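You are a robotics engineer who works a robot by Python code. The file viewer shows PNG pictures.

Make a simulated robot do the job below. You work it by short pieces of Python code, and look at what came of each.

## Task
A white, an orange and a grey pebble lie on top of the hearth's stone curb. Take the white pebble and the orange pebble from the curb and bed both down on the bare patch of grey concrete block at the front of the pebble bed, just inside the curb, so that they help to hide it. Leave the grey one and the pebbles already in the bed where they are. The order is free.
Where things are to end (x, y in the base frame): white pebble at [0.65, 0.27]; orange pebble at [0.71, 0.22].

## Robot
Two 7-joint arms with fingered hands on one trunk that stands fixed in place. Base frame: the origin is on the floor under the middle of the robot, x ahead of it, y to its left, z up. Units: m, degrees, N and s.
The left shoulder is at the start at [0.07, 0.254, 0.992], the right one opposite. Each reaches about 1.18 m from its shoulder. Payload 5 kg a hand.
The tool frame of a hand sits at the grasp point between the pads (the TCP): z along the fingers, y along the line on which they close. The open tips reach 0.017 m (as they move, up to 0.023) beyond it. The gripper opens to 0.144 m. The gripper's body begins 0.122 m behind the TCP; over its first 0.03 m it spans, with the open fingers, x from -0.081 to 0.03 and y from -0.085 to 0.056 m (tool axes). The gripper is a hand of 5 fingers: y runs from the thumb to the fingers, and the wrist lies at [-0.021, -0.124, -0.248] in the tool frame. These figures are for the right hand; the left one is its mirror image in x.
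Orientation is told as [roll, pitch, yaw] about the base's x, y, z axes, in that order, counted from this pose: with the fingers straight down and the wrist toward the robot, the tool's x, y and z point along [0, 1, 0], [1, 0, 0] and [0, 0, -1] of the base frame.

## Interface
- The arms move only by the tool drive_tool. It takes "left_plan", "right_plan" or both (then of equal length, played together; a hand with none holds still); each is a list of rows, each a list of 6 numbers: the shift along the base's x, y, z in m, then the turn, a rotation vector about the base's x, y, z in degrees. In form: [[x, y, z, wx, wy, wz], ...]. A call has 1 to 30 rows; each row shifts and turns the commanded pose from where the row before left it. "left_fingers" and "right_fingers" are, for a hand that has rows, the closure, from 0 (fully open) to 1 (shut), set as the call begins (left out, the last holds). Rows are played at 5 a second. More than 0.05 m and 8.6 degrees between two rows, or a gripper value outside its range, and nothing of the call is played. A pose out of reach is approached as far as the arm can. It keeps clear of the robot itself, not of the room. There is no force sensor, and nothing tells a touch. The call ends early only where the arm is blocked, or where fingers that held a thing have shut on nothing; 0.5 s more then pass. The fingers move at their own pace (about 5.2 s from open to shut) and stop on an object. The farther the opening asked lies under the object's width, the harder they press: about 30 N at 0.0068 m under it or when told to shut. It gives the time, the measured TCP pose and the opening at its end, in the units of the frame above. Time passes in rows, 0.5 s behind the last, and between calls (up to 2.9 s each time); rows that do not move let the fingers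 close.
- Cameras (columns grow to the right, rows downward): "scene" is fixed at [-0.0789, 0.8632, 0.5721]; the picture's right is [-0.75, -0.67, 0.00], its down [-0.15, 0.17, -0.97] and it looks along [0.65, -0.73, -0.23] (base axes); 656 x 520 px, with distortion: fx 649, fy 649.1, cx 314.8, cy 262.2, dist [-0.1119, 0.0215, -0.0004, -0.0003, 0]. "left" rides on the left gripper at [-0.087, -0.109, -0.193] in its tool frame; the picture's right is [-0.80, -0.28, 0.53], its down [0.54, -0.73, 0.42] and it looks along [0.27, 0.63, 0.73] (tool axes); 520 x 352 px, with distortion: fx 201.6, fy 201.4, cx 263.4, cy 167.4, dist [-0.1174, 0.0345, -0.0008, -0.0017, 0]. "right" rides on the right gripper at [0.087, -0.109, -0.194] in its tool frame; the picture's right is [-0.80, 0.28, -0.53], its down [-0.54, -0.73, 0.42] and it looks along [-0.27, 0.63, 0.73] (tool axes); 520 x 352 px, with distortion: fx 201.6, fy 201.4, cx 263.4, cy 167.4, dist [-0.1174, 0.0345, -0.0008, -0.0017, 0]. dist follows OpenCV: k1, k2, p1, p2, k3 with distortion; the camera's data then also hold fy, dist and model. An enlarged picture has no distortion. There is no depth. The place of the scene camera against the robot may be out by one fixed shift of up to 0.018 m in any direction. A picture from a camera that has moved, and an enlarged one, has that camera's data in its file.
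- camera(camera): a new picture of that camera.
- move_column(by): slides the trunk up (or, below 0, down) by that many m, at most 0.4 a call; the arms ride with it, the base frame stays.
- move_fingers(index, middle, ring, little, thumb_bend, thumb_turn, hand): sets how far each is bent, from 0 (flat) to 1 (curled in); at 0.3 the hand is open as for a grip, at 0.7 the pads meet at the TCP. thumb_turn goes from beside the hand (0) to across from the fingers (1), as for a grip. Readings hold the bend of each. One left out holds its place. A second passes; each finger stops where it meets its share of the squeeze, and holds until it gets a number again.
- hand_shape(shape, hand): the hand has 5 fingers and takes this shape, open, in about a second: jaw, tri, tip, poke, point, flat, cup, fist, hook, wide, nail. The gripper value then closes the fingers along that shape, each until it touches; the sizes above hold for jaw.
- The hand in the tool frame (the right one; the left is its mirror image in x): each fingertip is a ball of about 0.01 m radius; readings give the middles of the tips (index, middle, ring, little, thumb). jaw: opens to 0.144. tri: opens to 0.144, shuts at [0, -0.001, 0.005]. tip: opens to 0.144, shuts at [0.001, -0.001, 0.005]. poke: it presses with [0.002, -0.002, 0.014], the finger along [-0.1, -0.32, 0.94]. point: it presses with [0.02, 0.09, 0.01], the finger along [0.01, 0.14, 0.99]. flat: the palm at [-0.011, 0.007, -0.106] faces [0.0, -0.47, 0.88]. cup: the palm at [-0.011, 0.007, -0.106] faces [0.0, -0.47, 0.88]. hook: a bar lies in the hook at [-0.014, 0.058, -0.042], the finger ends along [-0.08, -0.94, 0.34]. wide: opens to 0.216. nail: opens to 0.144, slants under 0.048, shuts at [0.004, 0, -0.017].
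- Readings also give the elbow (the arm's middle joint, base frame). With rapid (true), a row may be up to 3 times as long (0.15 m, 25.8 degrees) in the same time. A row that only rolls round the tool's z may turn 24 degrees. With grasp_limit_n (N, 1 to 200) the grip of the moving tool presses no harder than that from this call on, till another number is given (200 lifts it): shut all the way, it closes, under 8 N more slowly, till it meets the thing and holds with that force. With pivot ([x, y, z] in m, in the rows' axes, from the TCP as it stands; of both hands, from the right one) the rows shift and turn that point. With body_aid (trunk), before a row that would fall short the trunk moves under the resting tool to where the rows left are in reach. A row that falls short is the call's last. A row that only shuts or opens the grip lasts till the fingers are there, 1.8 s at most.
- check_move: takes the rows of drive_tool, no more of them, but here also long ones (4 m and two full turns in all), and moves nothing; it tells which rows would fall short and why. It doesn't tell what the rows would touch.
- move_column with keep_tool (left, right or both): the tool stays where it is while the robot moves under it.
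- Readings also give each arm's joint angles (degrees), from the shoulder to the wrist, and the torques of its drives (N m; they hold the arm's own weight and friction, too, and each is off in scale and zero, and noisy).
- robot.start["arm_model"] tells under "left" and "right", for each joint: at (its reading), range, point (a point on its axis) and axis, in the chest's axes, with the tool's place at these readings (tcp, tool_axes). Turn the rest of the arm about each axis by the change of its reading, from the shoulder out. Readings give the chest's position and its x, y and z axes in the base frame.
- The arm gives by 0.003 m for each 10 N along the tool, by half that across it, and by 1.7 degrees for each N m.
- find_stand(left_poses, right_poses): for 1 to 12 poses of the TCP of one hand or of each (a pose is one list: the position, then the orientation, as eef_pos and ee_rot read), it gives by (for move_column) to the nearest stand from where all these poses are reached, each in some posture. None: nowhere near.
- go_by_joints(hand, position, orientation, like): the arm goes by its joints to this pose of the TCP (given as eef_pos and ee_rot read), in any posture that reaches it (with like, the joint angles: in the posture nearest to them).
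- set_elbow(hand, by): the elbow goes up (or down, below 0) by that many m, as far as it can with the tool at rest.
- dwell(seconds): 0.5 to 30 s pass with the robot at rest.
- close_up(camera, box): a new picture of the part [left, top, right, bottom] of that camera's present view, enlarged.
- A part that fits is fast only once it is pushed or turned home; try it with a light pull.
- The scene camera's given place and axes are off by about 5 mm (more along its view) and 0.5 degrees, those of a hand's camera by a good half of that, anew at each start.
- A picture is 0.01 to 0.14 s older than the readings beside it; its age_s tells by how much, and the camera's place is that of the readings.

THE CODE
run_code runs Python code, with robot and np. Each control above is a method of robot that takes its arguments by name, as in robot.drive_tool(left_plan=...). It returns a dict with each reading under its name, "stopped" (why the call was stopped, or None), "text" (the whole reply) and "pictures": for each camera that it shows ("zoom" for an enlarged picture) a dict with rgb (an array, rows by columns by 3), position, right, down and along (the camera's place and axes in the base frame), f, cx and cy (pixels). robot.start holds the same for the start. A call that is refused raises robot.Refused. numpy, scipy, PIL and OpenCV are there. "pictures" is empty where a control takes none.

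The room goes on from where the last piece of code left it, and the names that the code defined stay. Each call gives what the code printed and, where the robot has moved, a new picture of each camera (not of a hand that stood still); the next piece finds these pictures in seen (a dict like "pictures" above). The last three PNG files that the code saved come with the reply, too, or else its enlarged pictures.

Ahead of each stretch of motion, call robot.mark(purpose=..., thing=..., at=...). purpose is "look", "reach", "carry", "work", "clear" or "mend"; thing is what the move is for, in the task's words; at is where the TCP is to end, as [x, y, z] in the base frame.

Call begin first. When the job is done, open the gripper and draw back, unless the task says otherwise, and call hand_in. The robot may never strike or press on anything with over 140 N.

Request:
begin()

```text
The code runs in /workdir/runs/start0.
t: 0.0
left_eef_pos: [0.5459, 0.3324, 0.4049]
left_ee_rot: [-0.1, 0.2, 0.1]
left_finger_gap: 0.1436
left_shape: jaw
left_bend: [0.3, 0.3, 0.3, 0.3, 0.3, 0.97]
left_fingertips: [[-0.0091, 0.0806, 0.0049], [0.0162, 0.0823, 0.0067], [0.0388, 0.0831, 0.0007], [0.0608, 0.0796, -0.0271], [0.0003, -0.083, 0.0029]]
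left_joint angles: [-12.5, 33.4, -7.8, 122.7, 15.7, -67.5, 25.2]
left_joint torques: [14.59, 14.36, 9.05, 14.6, -0.98, 2.0, 0.01]
left_elbow: [0.0198, 0.504, 0.5987]
right_eef_pos: [0.7746, -0.117, 0.4005]
right_ee_rot: [-0.1, 0.1, 0.1]
right_finger_gap: 0.1436
right_shape: jaw
right_bend: [0.3, 0.3, 0.3, 0.3, 0.3, 0.97]
right_fingertips: [[0.0089, 0.0813, 0.0047], [-0.0161, 0.0828, 0.0063], [-0.0393, 0.0825, -0.0005], [-0.0596, 0.0798, -0.0266], [-0.0003, -0.0836, 0.003]]
right_joint angles: [22.1, 13.0, -29.6, 91.2, 3.6, -71.8, 30.7]
right_joint torques: [25.73, -1.65, 7.08, 13.67, -2.16, 1.74, 0.29]
right_elbow: [0.2715, -0.3446, 0.5757]
trunk travel left (down, up): [-0.089, 0.851]
chest position: [0.0041, 0.0012, 0.9909]
chest axes: [[1.0, 0.0004, -0.0039], [-0.0004, 1.0, -0.001], [0.0039, 0.001, 1.0]]
at 0 s; pictures: scene, right, left
```

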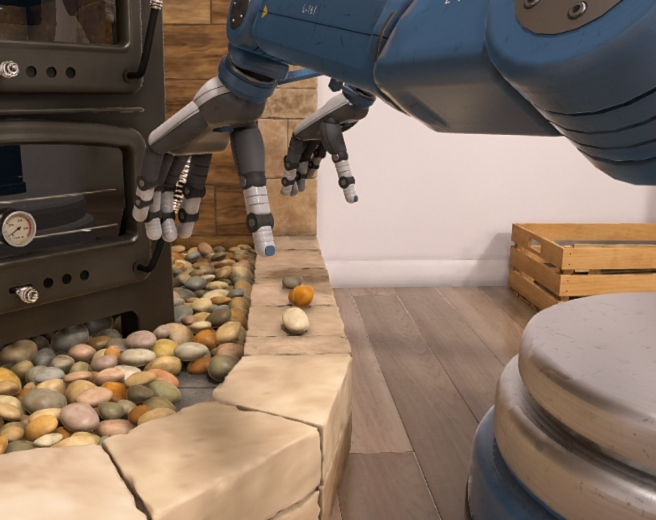

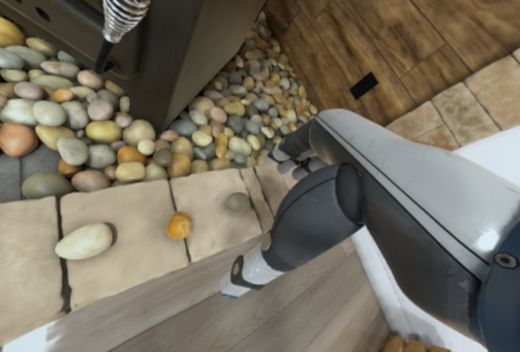

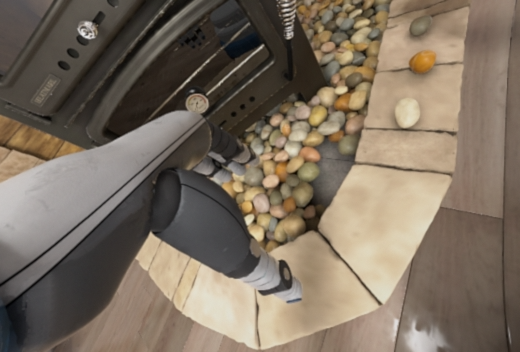

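```python
import numpy as np, cv2
from PIL import Image
S=robot.start
print(S.keys())
for k,p in S['pictures'].items():
    print(k,{a:(b if a!='rgb' else b.shape) for a,b in p.items()})
print(S['arm_model'])
P0=S['pictures']
for k in ['scene','left','right']:
    im=Image.fromarray(P0[k]['rgb']); im.resize((im.width*2,im.height*2),Image.LANCZOS).save(f'{k}0.png')
```

```text
dict_keys(['stopped', 'text', 't', 'left_eef_pos', 'left_ee_rot', 'left_finger_gap', 'left_shape', 'left_bend', 'left_fingertips', 'left_joint angles', 'left_joint torques', 'left_elbow', 'right_eef_pos', 'right_ee_rot', 'right_finger_gap', 'right_shape', 'right_bend', 'right_fingertips', 'right_joint angles', 'right_joint torques', 'right_elbow', 'trunk travel left (down, up)', 'chest position', 'chest axes', 'pictures', 'arm_model'])
scene {'position': array([-0.0789,  0.8632,  0.5721]), 'right': array([-0.7466, -0.6653,  0.    ]), 'down': array([-0.1539,  0.1727, -0.9729]), 'along': array([ 0.6472, -0.7264, -0.2313]), 'f': 649.0, 'cx': 314.8, 'cy': 262.2, 'fy': 649.1, 'dist': array([-0.1119,  0.0215, -0.0004, -0.0003,  0.    ]), 'model': 'radial', 'age_s': 0.085, 'rgb': (520, 656, 3)}
right {'position': array([ 0.665 , -0.0315,  0.5932]), 'right': array([ 0.2845, -0.795 ,  0.5357]), 'down': array([-0.725 , -0.5441, -0.4224]), 'along': array([ 0.6272, -0.2682, -0.7312]), 'f': 201.6, 'cx': 263.4, 'cy': 167.4, 'fy': 201.4, 'dist': array([-0.1174,  0.0345, -0.0008, -0.0017,  0.    ]), 'model': 'radial', 'age_s': 0.041, 'rgb': (352, 520, 3)}
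left {'position': array([0.438 , 0.2448, 0.5988]), 'right': array([-0.2834, -0.7977, -0.5324]), 'down': array([-0.7265,  0.541 , -0.4238]), 'along': array([ 0.626 ,  0.2667, -0.7328]), 'f': 201.6, 'cx': 263.4, 'cy': 167.4, 'fy': 201.4, 'dist': array([-0.1174,  0.0345, -0.0008, -0.0017,  0.    ]), 'model': 'radial', 'age_s': 0.034, 'rgb': (352, 520, 3)}
{'left': {'at': [-12.49, 33.39, -7.78, 122.73, 15.68, -67.45, 25.18], 'range': [[-66.0, 170.0], [-23.0, 147.0], [-147.0, 147.0], [2.0, 144.0], [-164.0, 164.0], [-115.0, 115.0], [-172.0, 172.0]], 'point': [[0.0661, 0.1707, 0.0009], [0.0661, 0.2527, 0.001], [0.0412, 0.3301, -0.1135], [0.0166, 0.5067, -0.3906], [0.1535, 0.4665, -0.3921], [0.417, 0.3511, -0.3326], [0.4504, 0.3512, -0.3763]], 'axis': [[0.0, -1.0, -0.001], [0.9772, 0.0002, -0.2124], [0.1774, -0.5512, 0.8153], [-0.2481, -0.8267, -0.5049], [-0.897, 0.3929, -0.2025], [-0.3378, -0.9048, -0.2593], [-0.6073, -0.001, 0.7945]], 'slides': [False, False, False, False, False, False, False], 'tcp': [0.543, 0.3301, -0.58], 'tool_axes': [[-0.0004, 1.0, 0.001], [1.0, 0.0004, 0.0068], [0.0068, 0.001, -1.0]]}, 'right': {'at': [22.12, 12.97, -29.6, 91.25, 3.65, -71.79, 30.74], 'range': [[-66.0, 170.0], [-23.0, 147.0], [-147.0, 147.0], [2.0, 144.0], [-164.0, 164.0], [-115.0, 115.0], [-172.0, 172.0]], 'point': [[0.0661, -0.1727, 0.0005], [0.0661, -0.2547, 0.0004], [0.1181, -0.2861, -0.1262], [0.2693, -0.3424, -0.4135], [0.3988, -0.2827, -0.4107], [0.645, -0.14, -0.3378], [0.6784, -0.1399, -0.3815]], 'axis': [[0.0, -1.0, -0.001], [-0.9249, 0.0004, -0.3801], [0.3704, -0.2235, -0.9016], [0.3827, -0.8477, 0.3673], [0.8381, 0.4858, 0.2481], [0.4066, -0.8595, 0.3096], [0.6073, 0.0012, -0.7945]], 'slides': [False, False, False, False, False, False, False], 'tcp': [0.771, -0.1184, -0.5852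], 'tool_axes': [[-0.0006, 1.0, 0.001], [1.0, 0.0006, 0.0069], [0.0069, 0.001, -1.0]]}}
at 0 s; pictures: scene0.png, left0.png, right0.png
```

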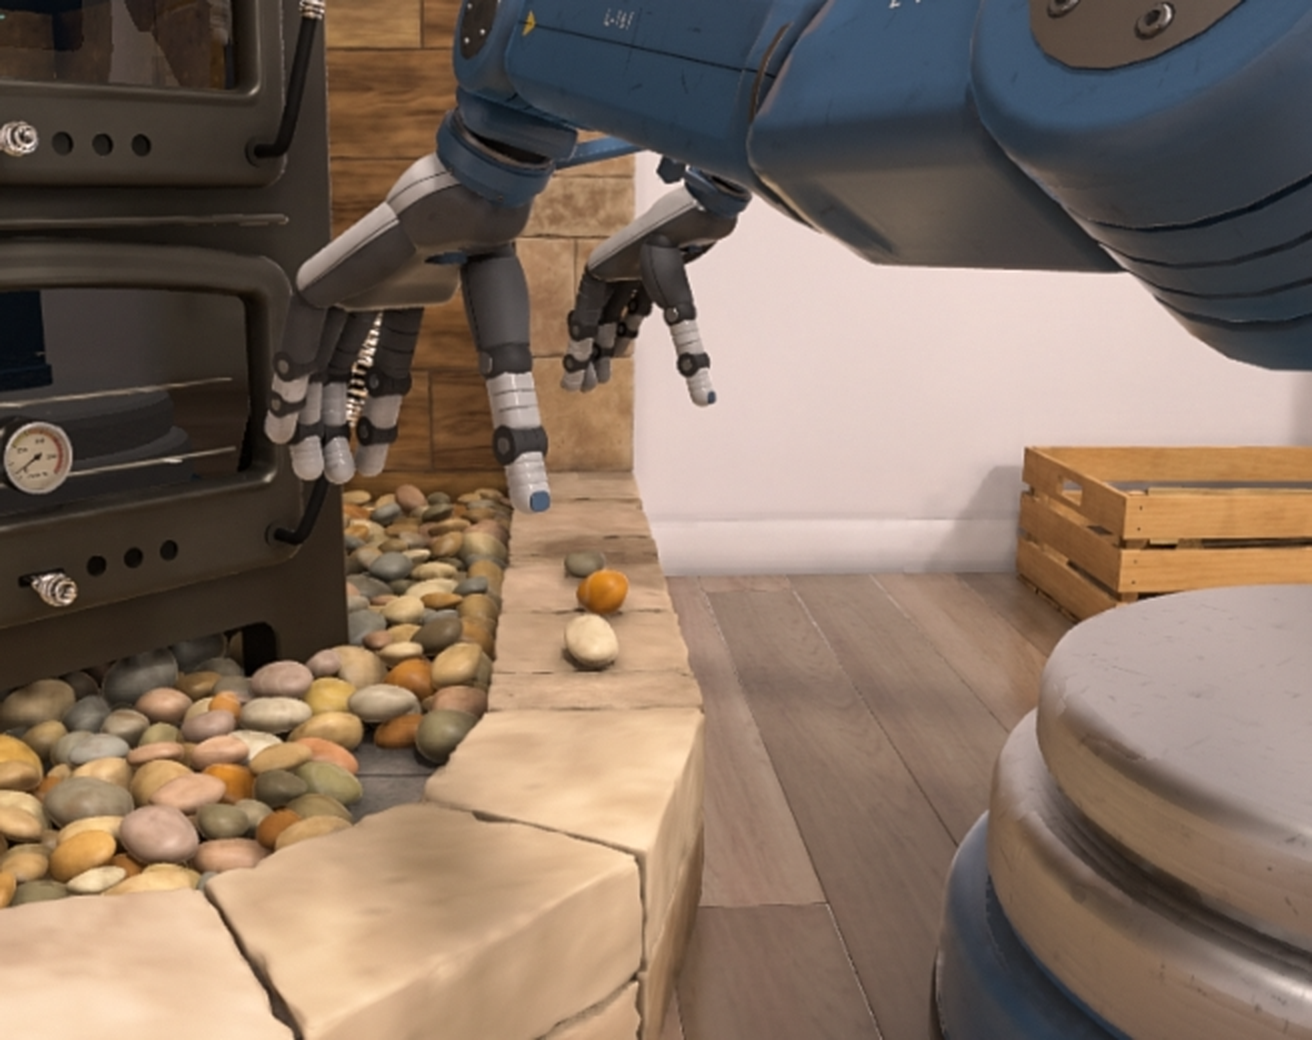

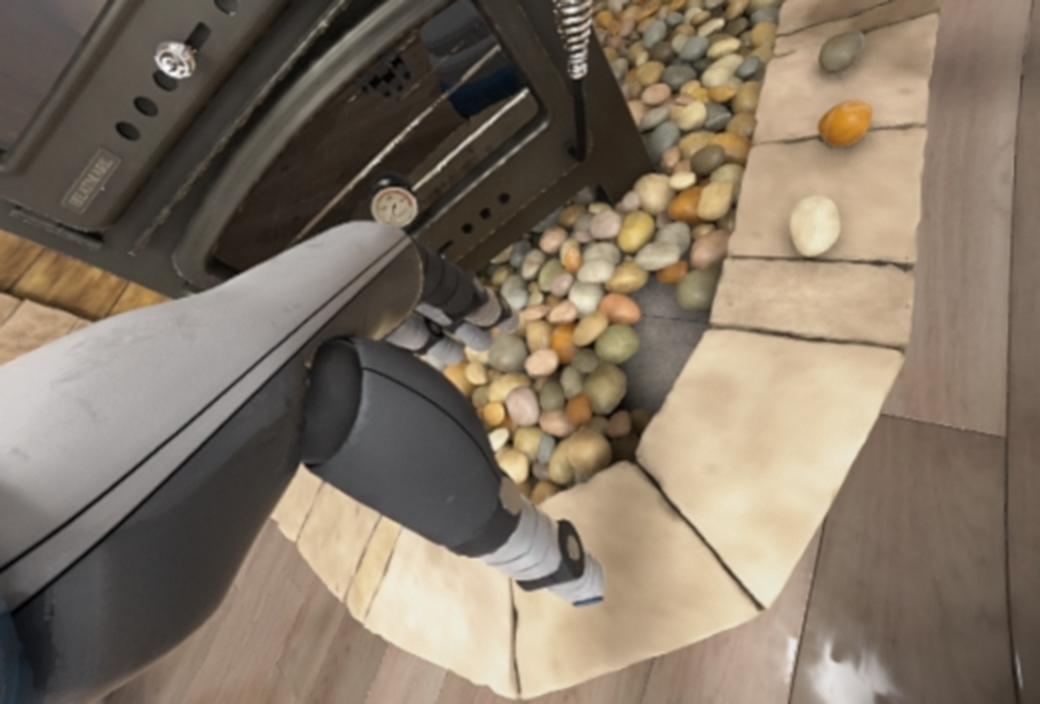

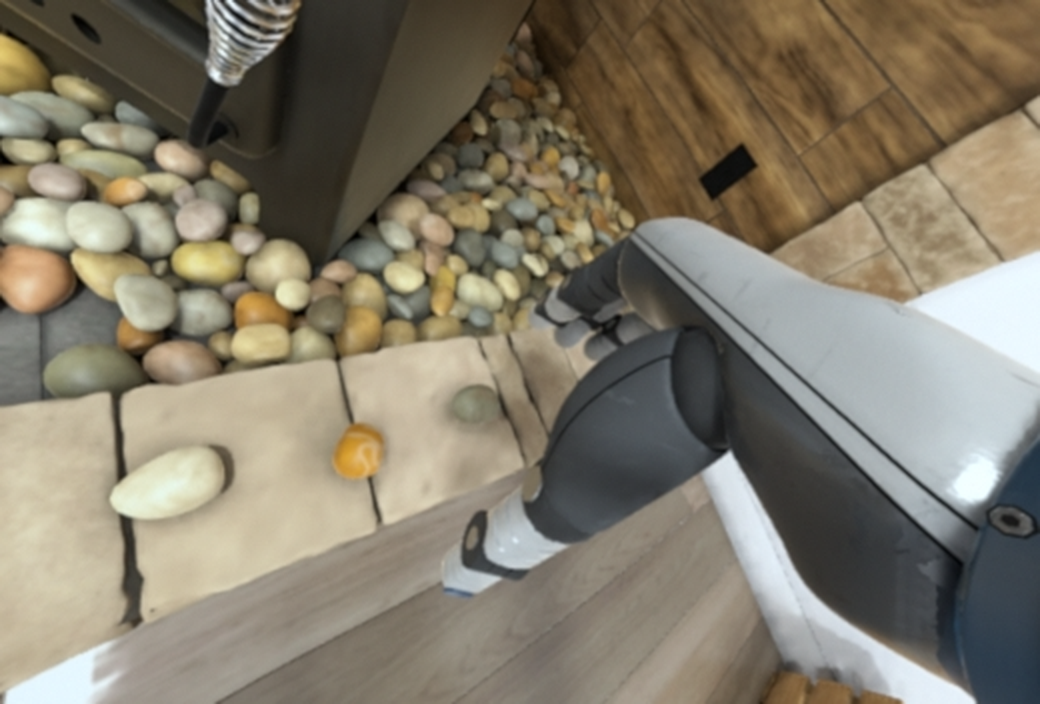

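```python
def ray(p,u,v):
    if 'dist' in p and p['dist'] is not None:
        K=np.array([[p['f'],0,p['cx']],[0,p.get('fy',p['f']),p['cy']],[0,0,1]])
        xy=cv2.undistortPointsIter(np.array([[[u,v]]],float),K,np.array(p['dist']),None,None,(3,100,1e-9))[0,0]
    else:
        xy=[(u-p['cx'])/p['f'],(v-p['cy'])/p.get('fy',p['f'])]
    d=xy[0]*p['right']+xy[1]*p['down']+p['along']
    return np.array(p['position']),d/np.linalg.norm(d)
def proj(p,X):
    X=np.atleast_2d(X)-p['position']
    c=np.stack([X@p['right'],X@p['down'],X@p['along']],1)
    K=np.array([[p['f'],0,p['cx']],[0,p.get('fy',p['f']),p['cy']],[0,0,1]])
    d=np.array(p['dist']) if p.get('dist') is not None else np.zeros(5)
    return cv2.projectPoints(c,np.zeros(3),np.zeros(3),K,d)[0][:,0]
def tri(rays):
    A=np.zeros((3,3));b=np.zeros(3)
    for o,d in rays:
        M=np.eye(3)-np.outer(d,d);A+=M;b+=M@o
    X=np.linalg.solve(A,b)
    return X,[np.linalg.norm(np.cross(X-o,d)) for o,d in rays]
def onz(p,u,v,z):
    o,d=ray(p,u,v);return o+d*(z-o[2])/d[2]
np.set_printoptions(precision=4,suppress=True)
for n,s,l,r in [('white',(591,641),(815,226),(168,483)),('orange',(603,591),(846,123),(358,451)),('grey',(585,564),(841,52),(476,405))]:
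    R=[ray(P0[k],(q[0]-.5)/2,(q[1]-.5)/2) for k,q in zip(['scene','left','right'],[s,l,r])]
    print(n,tri(R),tri(R[1:]))
Z={}
Z['s']=robot.close_up(camera='scene',box=[150,260,350,420])['pictures']['zoom']
Z['l']=robot.close_up(camera='left',box=[280,110,400,250])['pictures']['zoom']
Z['r']=robot.close_up(camera='right',box=[0,120,220,280])['pictures']['zoom']
for k,p in Z.items():
    print(k,{a:(b if a!='rgb' else b.shape) for a,b in p.items()})
```

```text
white (array([0.6842, 0.0501, 0.1985]), [np.float64(0.006482517940310792), np.float64(0.0030377458717781997), np.float64(0.0034608790714345675)]) (array([0.6817, 0.048 , 0.1986]), [np.float64(0.00022218329774672613), np.float64(0.00022218329774684458)])
orange (array([ 0.7715, -0.06  ,  0.2045]), [np.float64(0.006490247972270221), np.float64(0.002846282046758333), np.float64(0.0036538906686705533)]) (array([ 0.7689, -0.062 ,  0.2046]), [np.float64(0.00041153835163624446), np.float64(0.0004115383516362165)])
grey (array([ 0.8811, -0.1481,  0.1952]), [np.float64(0.006234958800058875), np.float64(0.001648577795868577), np.float64(0.004723384767166187)]) (array([ 0.8777, -0.1494,  0.1962]), [np.float64(0.0016099344311633745), np.float64(0.0016099344311634664)])
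s {'position': array([-0.0789,  0.8632,  0.5721]), 'right': array([-0.7466, -0.6653,  0.    ]), 'down': array([-0.1539,  0.1727, -0.9729]), 'along': array([ 0.6472, -0.7264, -0.2313]), 'f': 2083.9, 'cx': 539.3, 'cy': 7.1, 'age_s': 0.085, 'rgb': (521, 656, 3)}
l {'position': array([0.438 , 0.2448, 0.5988]), 'right': array([-0.2834, -0.7977, -0.5324]), 'down': array([-0.7265,  0.541 , -0.4238]), 'along': array([ 0.626 ,  0.2667, -0.7328]), 'f': 474.1, 'cx': 67.3, 'cy': 143.5, 'age_s': 0.034, 'rgb': (353, 520, 3)}
r {'position': array([ 0.665 , -0.0315,  0.5932]), 'right': array([ 0.2845, -0.795 ,  0.5357]), 'down': array([-0.725 , -0.5441, -0.4224]), 'along': array([ 0.6272, -0.2682, -0.7312]), 'f': 406.9, 'cx': 595.5, 'cy': 104.4, 'age_s': 0.041, 'rgb': (353, 520, 3)}
at 0 s; pictures: 002_zoom.png, 003_zoom.png, 004_zoom.png
```

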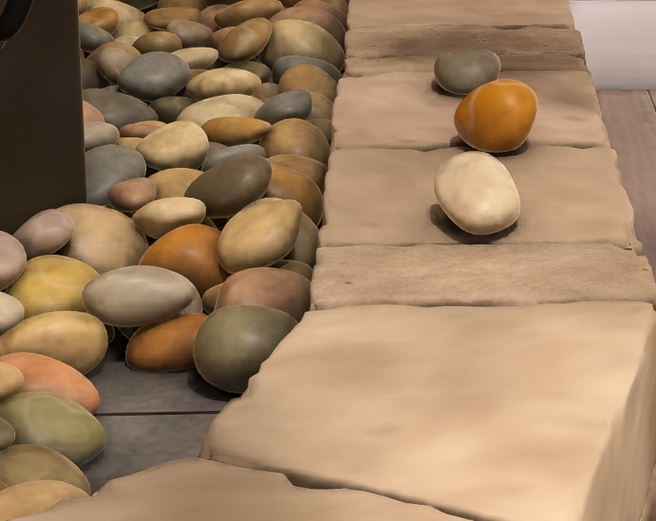

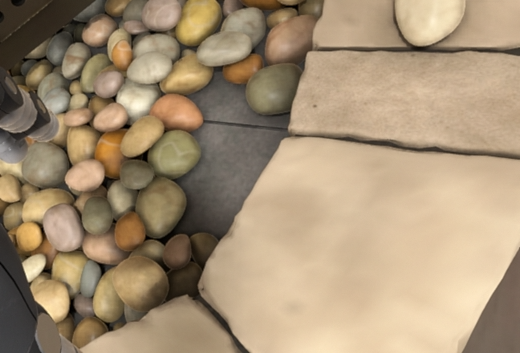

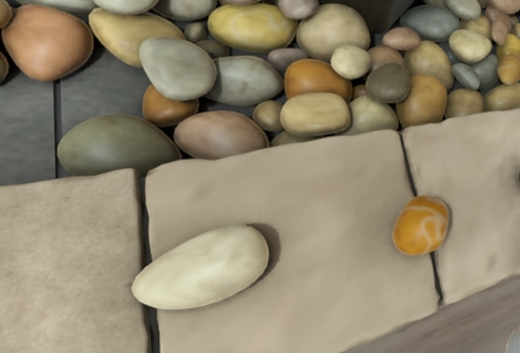

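```python
def cu(cam,X,half,p=None):
    p=p or P0[cam]
    u,v=proj(p,np.array(X))[0]
    H,W=p['rgb'].shape[:2]
    hx=half; hy=half*H/W
    u=np.clip(u,hx,W-hx);v=np.clip(v,hy,H-hy)
    return robot.close_up(camera=cam,box=[int(u-hx),int(v-hy),int(u+hx),int(v+hy)])['pictures']['zoom']
Wc=np.array([0.682,0.048,0.1986]);Oc=np.array([0.769,-0.062,0.2046])
ZW={'scene':cu('scene',Wc,45),'left':cu('left',Wc,42),'right':cu('right',Wc,50)}
```

```text
at 0 s; pictures: 005_zoom.png, 006_zoom.png, 007_zoom.png
```

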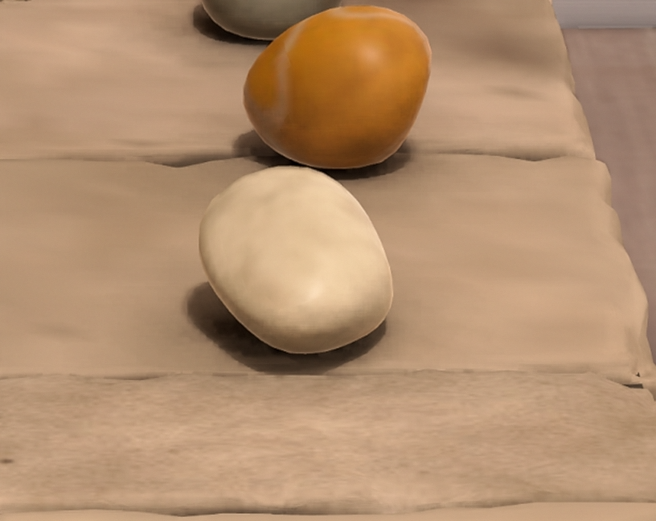

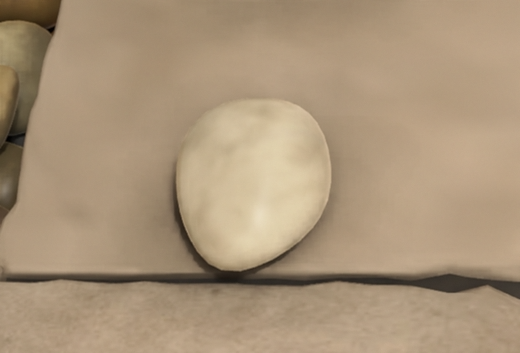

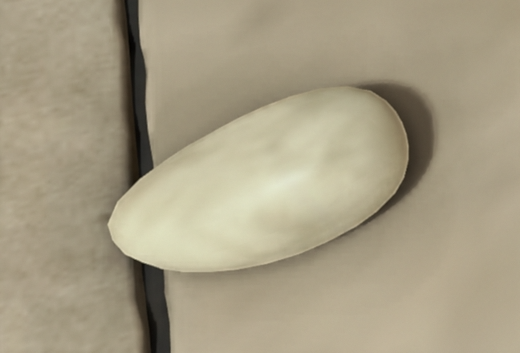

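```python
ZO={'scene':cu('scene',Oc,45),'left':cu('left',Oc,42),'right':cu('right',Oc,42)}
```

```text
at 0 s; pictures: 008_zoom.png, 009_zoom.png, 010_zoom.png
```

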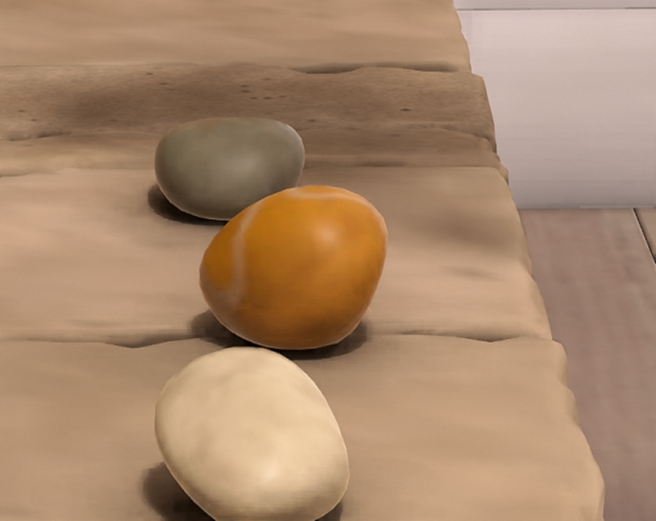

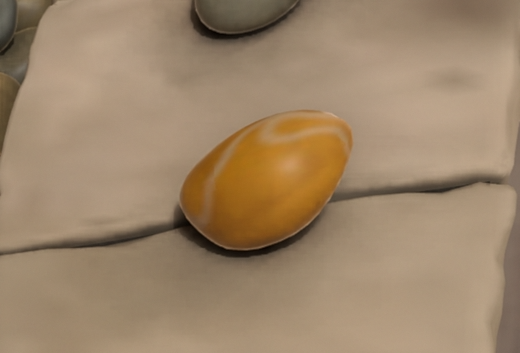

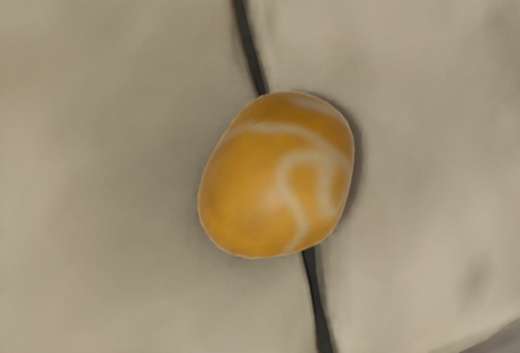

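```python
from scipy.optimize import least_squares
from scipy.spatial.transform import Rotation as Rot
OW={'scene':[(199,240),(208,205),(235,179),(270,167),(305,167),(338,182),(365,214),(385,252),(393,290),(386,318),(355,341),(310,353),(275,348),(240,322),(212,287)],
'left':[(176,180),(182,140),(205,113),(250,99),(290,102),(318,124),(330,160),(328,200),(305,237),(270,260),(232,271),(205,260),(185,225)],
'right':[(108,225),(120,197),(160,165),(220,127),(280,99),(340,86),(375,93),(400,118),(409,155),(398,190),(360,224),(300,253),(240,268),(180,271),(130,258)]}
OO={'scene':[(200,275),(208,245),(232,217),(268,195),(310,185),(350,190),(378,210),(388,238),(380,280),(358,325),(330,345),(290,350),(250,341),(215,315)],
'left':[(180,200),(190,172),(222,143),(265,118),(305,110),(338,117),(353,138),(346,168),(325,207),(290,237),(245,250),(212,242),(188,221)],
'right':[(198,205),(207,165),(232,122),(258,97),(290,91),(325,100),(348,123),(355,160),(346,200),(330,235),(295,252),(250,258),(215,243)]}
def fit(Zs,Os,c0,r0):
    D={k:np.array([ray(Zs[k],*q)[1] for q in Os[k]]) for k in Os}
    def res(x):
        c=x[:3];r=x[3:6];R=Rot.from_rotvec(x[6:9]).as_matrix();out=[]
        for k in Os:
            o=Zs[k]['position']+(x[9:12] if k.startswith('scene') else 0)
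            oo=(R.T@(o-c))/r;dd=(D[k]@R)/r;dd/=np.linalg.norm(dd,axis=1)[:,None]
            out+=list((np.linalg.norm(np.cross(oo,dd),axis=1)-1)*r.mean())
        return np.r_[out,x[9:12]*0.05]
    best=None
    for a in [0,.8,1.6,2.4]:
        s=least_squares(res,np.r_[c0,r0,0,0,a,0,0,0],x_scale=[.01]*6+[1]*3+[.01]*3)
        if best is None or s.cost<best.cost:best=s
    x=best.x;R=Rot.from_rotvec(x[6:9]).as_matrix()
    print('c',x[:3],'r',x[3:6],'shift',x[9:],'rms',np.sqrt(np.mean(best.fun**2)));print(R.T)
    M=R@np.diag(x[3:6]**2)@R.T
    w,v=np.linalg.eigh(M[:2,:2]);print('plan half sizes',np.sqrt(w),'long axis deg',np.degrees(np.arctan2(v[1,1],v[0,1])),'half h',np.sqrt(M[2,2]))
    return x[:3],M
cW,MW=fit(ZW,OW,Wc,[.04,.025,.02]);cO,MO=fit(ZO,OO,Oc,[.03,.022,.02])
# features
print('corner',tri([ray(Z['l'],306,52),ray(Z['r'],136,170)]),tri([ray(Z['l'],306,52),ray(Z['r'],136,170),ray(Z['s'],317,248)]))
for n,l,r,s in [('green',(273,89),(118,146),(244,347)),('salmon',(177,113),(48,42),(48,383)),('or',(243,67),(170,104),(168,343)),('grey',(224,48),(178,68),(140,296))]:
    print(n,tri([ray(Z['l'],*l),ray(Z['r'],*r)]),tri([ray(Z['l'],*l),ray(Z['r'],*r),ray(Z['s'],*s)]))
for z in [0.10,0.11,0.12,0.13,0.14]:
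    print(z,onz(Z['l'],205,121,z),onz(Z['l'],287,129,z),'|',onz(Z['r'],56,85,z),onz(Z['r'],57,175,z),'|',onz(Z['s'],100,414,z),onz(Z['s'],218,412,z))
```

```text
c [0.6849 0.0455 0.1939] r [0.0243 0.0354 0.0175] shift [-0.0033 -0.009  -0.0064] rms 0.0011766219547808998
[[ 0.5538  0.7857  0.2756]
 [-0.7687  0.6097 -0.1933]
 [-0.3199 -0.1048  0.9416]]
plan half sizes [0.0239 0.035 ] long axis deg 140.27392424899338 half h 0.019080805104196533
c [ 0.7712 -0.0633  0.2009] r [0.0272 0.0242 0.0172] shift [ 0.0024 -0.0146 -0.006 ] rms 0.0008914543690659218
[[ 0.8308  0.468  -0.3013]
 [-0.5391  0.5416 -0.645 ]
 [-0.1386  0.6983  0.7022]]
plan half sizes [0.0211 0.0268] long axis deg -159.79829201706025 half h 0.02135285438949196
corner (array([0.7237, 0.1326, 0.1736]), [np.float64(0.0029118729043277093), np.float64(0.0029118729043277765)]) (array([0.7254, 0.1343, 0.177 ]), [np.float64(0.0011166318782971636), np.float64(0.006317859494453619), np.float64(0.006765847880797576)])
green (array([0.7386, 0.1713, 0.1281]), [np.float64(0.0011912392828378243), np.float64(0.0011912392828376704)]) (array([0.7416, 0.1738, 0.1277]), [np.float64(0.002438735172811598), np.float64(0.004699500416071059), np.float64(0.007010647069612709)])
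salmon (array([0.7873, 0.2714, 0.1202]), [np.float64(0.0013095591757296425), np.float64(0.0013095591757299626)]) (array([0.7878, 0.2718, 0.124 ]), [np.float64(0.0016089251866314607), np.float64(0.003973696732577697), np.float64(0.00519745483394247)])
or (array([0.7892, 0.1782, 0.1195]), [np.float64(0.0037264785606970353), np.float64(0.003726478560697138)]) (array([0.7941, 0.1819, 0.1173]), [np.float64(0.002059003438922034), np.float64(0.008394171959417069), np.float64(0.009282597836106956)])
grey (array([0.8111, 0.1854, 0.1438]), [np.float64(0.0017547638684561441), np.float64(0.0017547638684562135)]) (array([0.8146, 0.188 , 0.1424]), [np.float64(0.0019170556456903772), np.float64(0.0048739979048425695), np.float64(0.006194129162120966)])
0.1 [0.7705 0.2502 0.1   ] [0.7047 0.1831 0.1   ] | [0.7637 0.2502 0.1   ] [0.7057 0.1932 0.1   ] | [0.7891 0.2441 0.1   ] [0.7437 0.2002 0.1   ]
0.11 [0.7638 0.2501 0.11  ] [0.6994 0.1844 0.11  ] | [0.7617 0.2445 0.11  ] [0.7049 0.1886 0.11  ] | [0.7707 0.2572 0.11  ] [0.7263 0.2143 0.11  ]
0.12 [0.7572 0.25   0.12  ] [0.6941 0.1856 0.12  ] | [0.7597 0.2388 0.12  ] [0.704  0.1841 0.12  ] | [0.7523 0.2703 0.12  ] [0.7089 0.2283 0.12  ]
0.13 [0.7505 0.2498 0.13  ] [0.6887 0.1868 0.13  ] | [0.7577 0.2331 0.13  ] [0.7032 0.1795 0.13  ] | [0.7339 0.2835 0.13  ] [0.6914 0.2424 0.13  ]
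0.14 [0.7438 0.2497 0.14  ] [0.6834 0.1881 0.14  ] | [0.7557 0.2274 0.14  ] [0.7024 0.175  0.14  ] | [0.7156 0.2966 0.14  ] [0.674  0.2564 0.14  ]
at 0 s; pictures: none, as the robot has not moved
```

```python
ZP={'left':robot.close_up(camera='left',box=[270,130,390,240])['pictures']['zoom'],
    'right':robot.close_up(camera='right',box=[0,110,130,220])['pictures']['zoom'],
    'scene':robot.close_up(camera='scene',box=[130,335,260,435])['pictures']['zoom']}
def ortho(p,z,x0=.5,x1=.9,y0=.05,y1=.45,s=2500,marks=[]):
    xs=np.arange(x1,x0,-1/s);ys=np.arange(y1,y0,-1/s)
    X,Y=np.meshgrid(xs,ys,indexing='ij')
    Q=np.stack([X,Y,0*X+z],-1).reshape(-1,3)-p['position']
    a=Q@p['right']/(Q@p['along']);b=Q@p['down']/(Q@p['along'])
    if p.get('dist') is not None:
        k1,k2,p1,p2,k3=p['dist'];r2=a*a+b*b;f=1+k1*r2+k2*r2**2
        a,b=a*f+2*p1*a*b+p2*(r2+2*a*a),b*f+p1*(r2+2*b*b)+2*p2*a*b
    u=(a*p['f']+p['cx']).reshape(X.shape).astype('f4');v=(b*p.get('fy',p['f'])+p['cy']).reshape(X.shape).astype('f4')
    im=cv2.remap(p['rgb'],u,v,cv2.INTER_CUBIC).copy()
    for x in np.arange(np.ceil(x0*20)/20,x1,.05):
        r=int((x1-x)*s);cv2.line(im,(0,r),(im.shape[1],r),(0,255,255),1);cv2.putText(im,f'x{x:.2f}',(2,r-3),0,.5,(255,0,0),1)
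    for y in np.arange(np.ceil(y0*20)/20,y1,.05):
        c=int((y1-y)*s);cv2.line(im,(c,0),(c,im.shape[0]),(0,255,255),1);cv2.putText(im,f'y{y:.2f}',(c+2,14),0,.5,(255,0,0),1)
    for m in marks: cv2.circle(im,(int((y1-m[1])*s),int((x1-m[0])*s)),6,(255,0,255),-1)
    return im
T=[(.65,.27),(.71,.22)]
Image.fromarray(ortho(ZP['left'],.105,marks=T)).save('a.png')
Image.fromarray(ortho(P0['left'],.18,x0=.45,x1=.95,y0=-.2,y1=.5,s=1700,marks=T)).save('b.png')
im=Image.fromarray(ZP['left']['rgb']);im.resize((im.width*2,im.height*2),Image.LANCZOS).save('c.png')
```

```text
at 0 s; pictures: a.png, b.png, c.png
```

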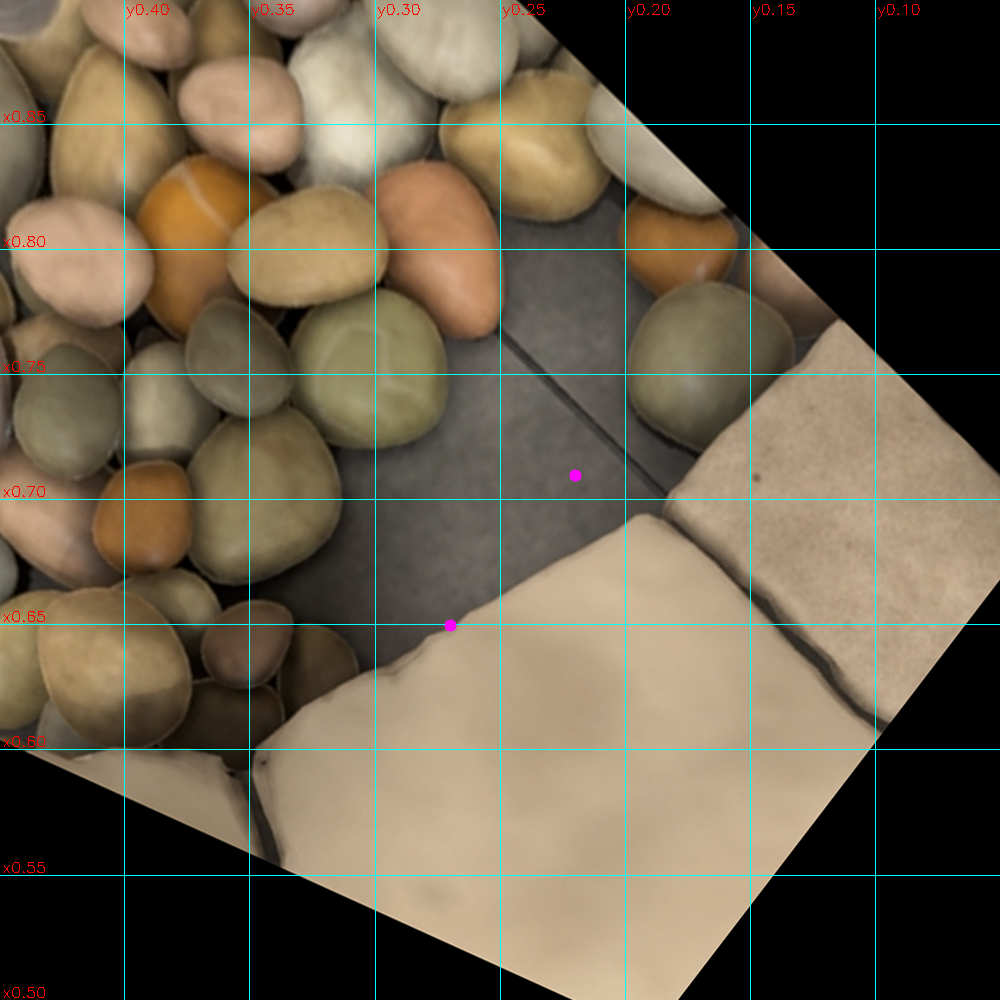

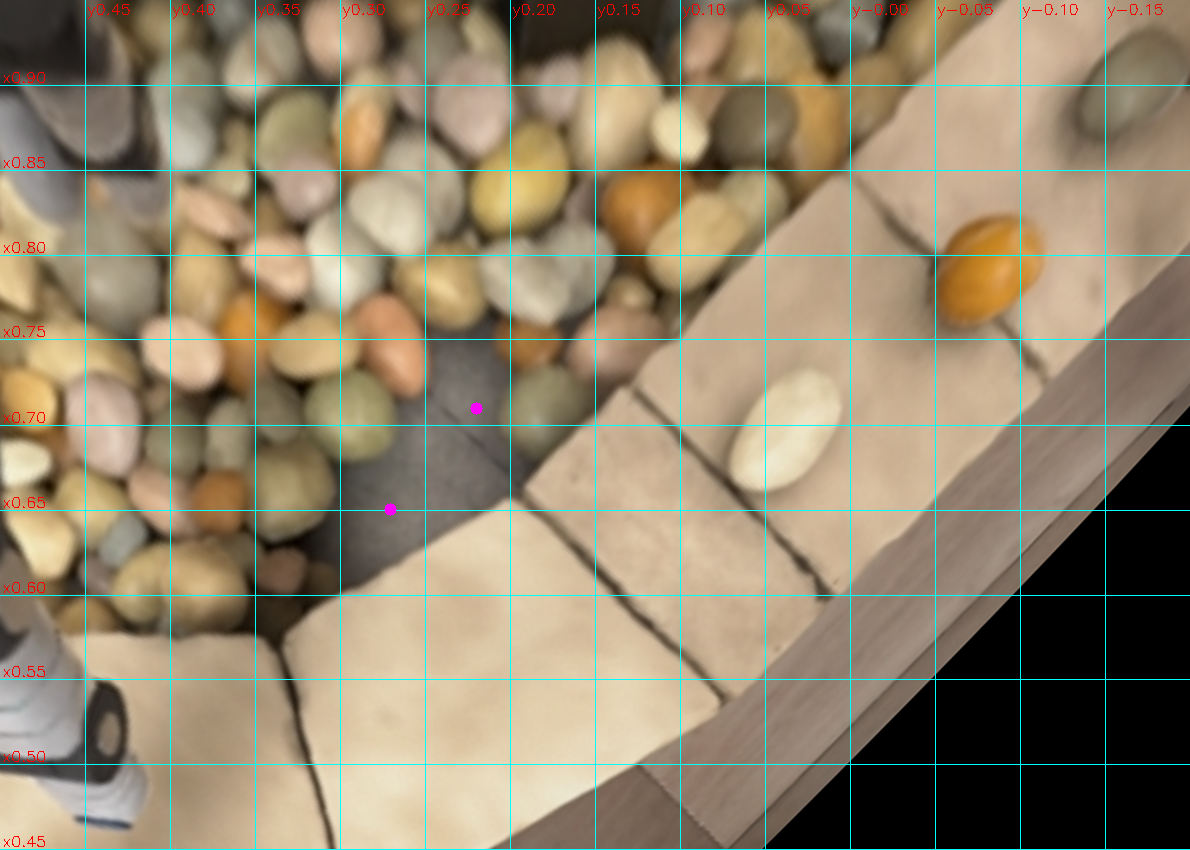

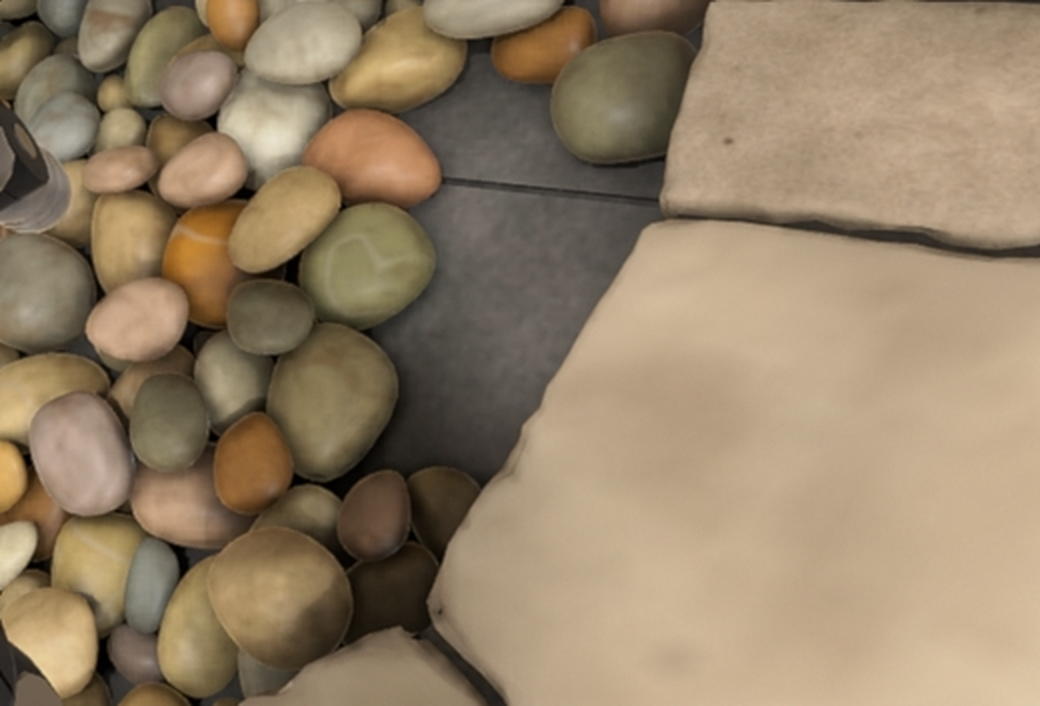

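```python
a=ortho(ZW['right'],.196,x0=.63,x1=.74,y0=-.01,y1=.10,s=5000,marks=[cW]);b=ortho(ZO['right'],.202,x0=.715,x1=.825,y0=-.12,y1=-.01,s=5000,marks=[cO])
h=min(a.shape[0],b.shape[0]);Image.fromarray(np.hstack([a[:h],b[:h]])).save('a.png')
f=lambda k,q: ray(P0[k],(q[0]-.5)/2,(q[1]-.5)/2)
print('coil bottom',tri([f('left',(578,76)),f('right',(222,80))]))
print('handle elbow',tri([f('left',(581,155)),f('right',(197,140)),f('scene',(300,535))]))
for nm,L,Rr in [('L white pick 50',[[.685,.045,.195,0,0,50]],None),('L white pick -130',[[.685,.045,.195,0,0,-130]],None),('L white place',[[.66,.272,.122,0,0,-60]],None),
   ('L orange pick -70',[[.771,-.063,.2,0,0,-70]],None),('L orange pick 0',[[.771,-.063,.2,0,0,0]],None),('L orange place',[[.71,.22,.125,0,10,0]],None),
   ('R white place',None,[[.66,.272,.122,0,0,115]]),('R or pick',None,[[.771,-.063,.2,0,0,15]]),('R or pick110',None,[[.771,-.063,.2,0,0,110]]),('R or place',None,[[.71,.22,.125,0,0,10]]),('R or place p10',None,[[.71,.22,.125,0,10,10]])]:
    kw={'left_poses':L} if L else {'right_poses':Rr}
    try: print(nm,robot.find_stand(**kw)['text'])
    except robot.Refused as e: print(nm,'refused',e)
ZH=robot.close_up(camera='scene',box=[100,50,340,270])['pictures']['zoom']
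Image.fromarray(ZH['rgb']).save('b.png');Image.fromarray(ZP['scene']['rgb']).save('c.png')
```

```text
coil bottom (array([0.8863, 0.158 , 0.3799]), [np.float64(0.003877465201631412), np.float64(0.003877465201631461)])
handle elbow (array([0.9095, 0.2011, 0.2849]), [np.float64(0.002896260833446871), np.float64(0.006603900890610212), np.float64(0.007326664412703845)])
L white pick 50 by: 0.0
L white pick -130 by: None
L white place by: 0.0
L orange pick -70 by: None
L orange pick 0 by: 0.0
L orange place by: 0.0
R white place by: None
R or pick by: 0.0
R or pick110 by: None
R or place by: None
R or place p10 by: None
at 0 s; pictures: scene, a.png, b.png, c.png
```

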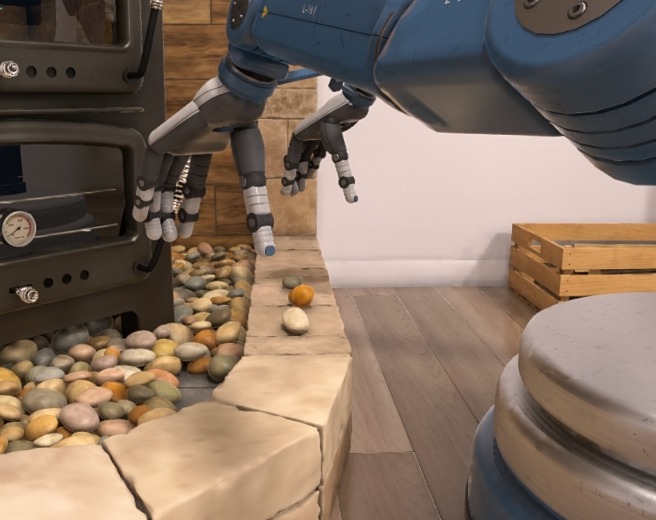

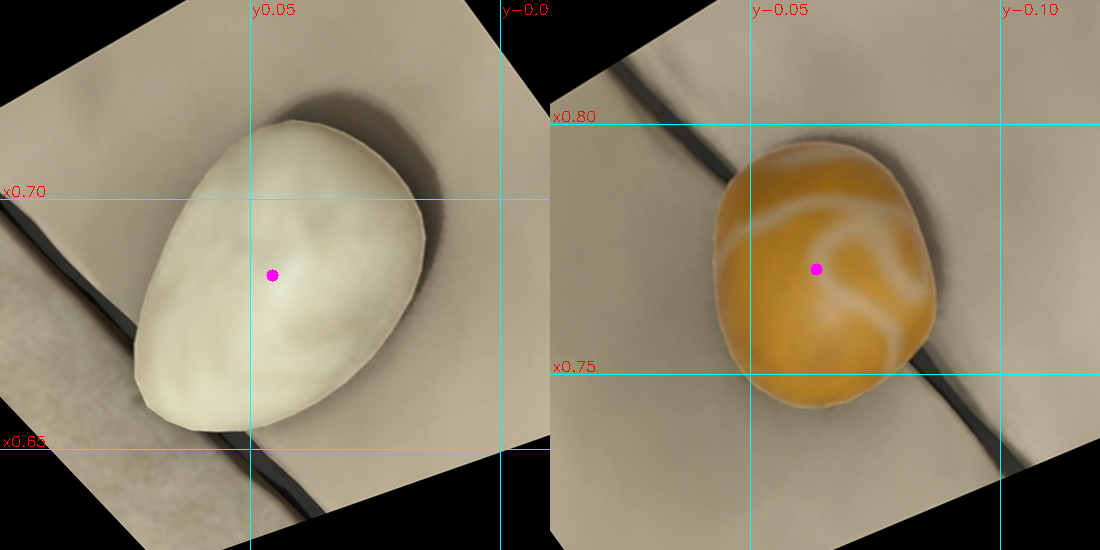

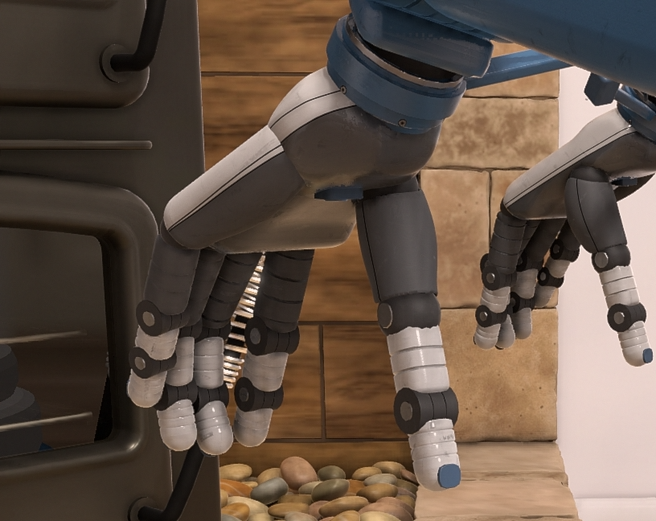

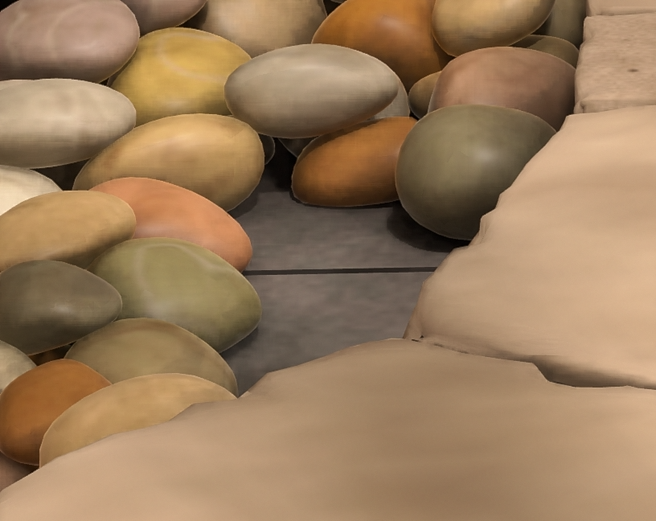

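```python
from scipy.spatial.transform import Slerp
from scipy.interpolate import BSpline
R0=np.array([[0,1,0],[1,0,0],[0,0,-1.]]).T
def RO(e): return Rot.from_euler('xyz',e,degrees=True)
def toolR(e): return RO(e).as_matrix()@R0
def path(ctrl,n=None,vmax=.035,wmax=7.0):
    # smooth B-spline through control poses [x,y,z,r,p,y]; eased in and out
    C=np.array(ctrl,float);k=min(3,len(C)-1) if len(C)>3 else len(C)-1
    k=min(k,2)
    t=np.r_[[0]*k,np.linspace(0,1,len(C)-k+1),[1]*k];sp=BSpline(t,C,k)
    u=np.linspace(0,1,600);Q=sp(u);Rs=RO(Q[:,3:])
    ds=np.maximum(np.linalg.norm(np.diff(Q[:,:3],axis=0),axis=1)/vmax,np.degrees((Rs[1:]*Rs[:-1].inv()).magnitude())/wmax)
    s=np.r_[0,np.cumsum(ds)]
    if n is None:n=int(np.ceil(s[-1]))+2
    w=np.ones(n)
    if n>=5:w[[0,-1]]=.35;w[[1,-2]]=.75
    elif n>=3:w[[0,-1]]=.6
    P=sp(np.interp(np.r_[0,np.cumsum(w)]/w.sum()*s[-1],s,u));Rs=RO(P[:,3:])
    return np.hstack([np.diff(P[:,:3],axis=0),np.degrees((Rs[1:]*Rs[:-1].inv()).as_rotvec())]).tolist(),P
def pose(r,h='left'): return np.r_[r[h+'_eef_pos'],r[h+'_ee_rot']]
def show(r):
    for k in ['stopped','t','left_eef_pos','left_ee_rot','left_finger_gap','left_bend','left_fingertips','left_joint angles','left_joint torques','left_elbow','chest position']: print(k,r.get(k))
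last=S
print('crate',onz(P0['scene'],510,290,0),onz(P0['scene'],540,312,0))
rows,P=path([pose(S),[.66,.08,.38,0,0,45],[.685,.045,.275,0,0,57]])
rr,_=path([pose(S,'right'),[.66,-.42,.43,0,0,0]],n=len(rows))
print(len(rows));print(P)
print(robot.check_move(left_plan=rows,right_plan=rr)['text'])
def longrows(W):
    W=np.array(W,float);Rs=RO(W[:,3:])
    return np.hstack([np.diff(W[:,:3],axis=0),np.degrees((Rs[1:]*Rs[:-1].inv()).as_rotvec())]).tolist()
W=[pose(S),[.685,.045,.275,0,0,57],[.685,.045,.195,0,0,57],[.685,.045,.26,0,0,57],[.662,.272,.25,0,0,-62],[.662,.272,.122,0,0,-62],[.662,.272,.25,0,0,-62],[.771,-.063,.27,0,0,0],[.771,-.063,.2,0,0,0],[.771,-.063,.27,0,0,0],[.71,.22,.25,0,12,0],[.71,.22,.125,0,12,0]]
L=longrows(W);Rr=[[-.115,-.303,.03,0,0,0]]+[[0]*6]*(len(L)-1)
print(robot.check_move(left_plan=L,right_plan=Rr)['text'])
```

```text
crate [ 0.7863 -1.064   0.    ] [ 0.6147 -0.9014  0.    ]
13
[[ 0.5459  0.3324  0.4049 -0.1     0.2     0.1   ]
 [ 0.5505  0.3222  0.4039 -0.096   0.1919  1.9143]
 [ 0.5604  0.3004  0.4013 -0.0874  0.1748  5.8125]
 [ 0.5736  0.2715  0.3972 -0.0761  0.1522 11.0326]
 [ 0.5868  0.2427  0.3922 -0.065   0.1299 16.2789]
 [ 0.6     0.2141  0.3861 -0.0541  0.1082 21.5506]
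 [ 0.6132  0.1858  0.3787 -0.0435  0.0871 26.8446]
 [ 0.6264  0.158   0.3696 -0.0334  0.0668 32.1528]
 [ 0.6394  0.1309  0.3584 -0.0238  0.0476 37.4566]
 [ 0.6521  0.105   0.3445 -0.0151  0.0302 42.7143]
 [ 0.6643  0.081   0.327  -0.0077  0.0153 47.8326]
 [ 0.6754  0.0606  0.305  -0.0023  0.0046 52.6076]
 [ 0.6823  0.049   0.2851 -0.0002  0.0005 55.7382]
 [ 0.685   0.045   0.275   0.      0.     57.    ]]
every row is in reach
left fingertips at the last pose, as now bent (base frame): [[0.736, 0.106, 0.273], [0.716, 0.121, 0.272], [0.697, 0.134, 0.278], [0.677, 0.143, 0.305], [0.639, -0.026, 0.274]]
right fingertips at the last pose, as now bent (base frame): [[0.74, -0.413, 0.425], [0.741, -0.438, 0.424], [0.742, -0.461, 0.43], [0.739, -0.483, 0.456], [0.576, -0.421, 0.427]]
every row is in reach
left fingertips at the last pose, as now bent (base frame): [[0.788, 0.209, 0.106], [0.789, 0.234, 0.105], [0.791, 0.257, 0.11], [0.794, 0.279, 0.137], [0.628, 0.218, 0.141]]
right fingertips at the last pose, as now bent (base frame): [[0.74, -0.412, 0.426], [0.741, -0.437, 0.425], [0.742, -0.46, 0.431], [0.739, -0.482, 0.457], [0.576, -0.421, 0.428]]
at 0 s; pictures: scene
```

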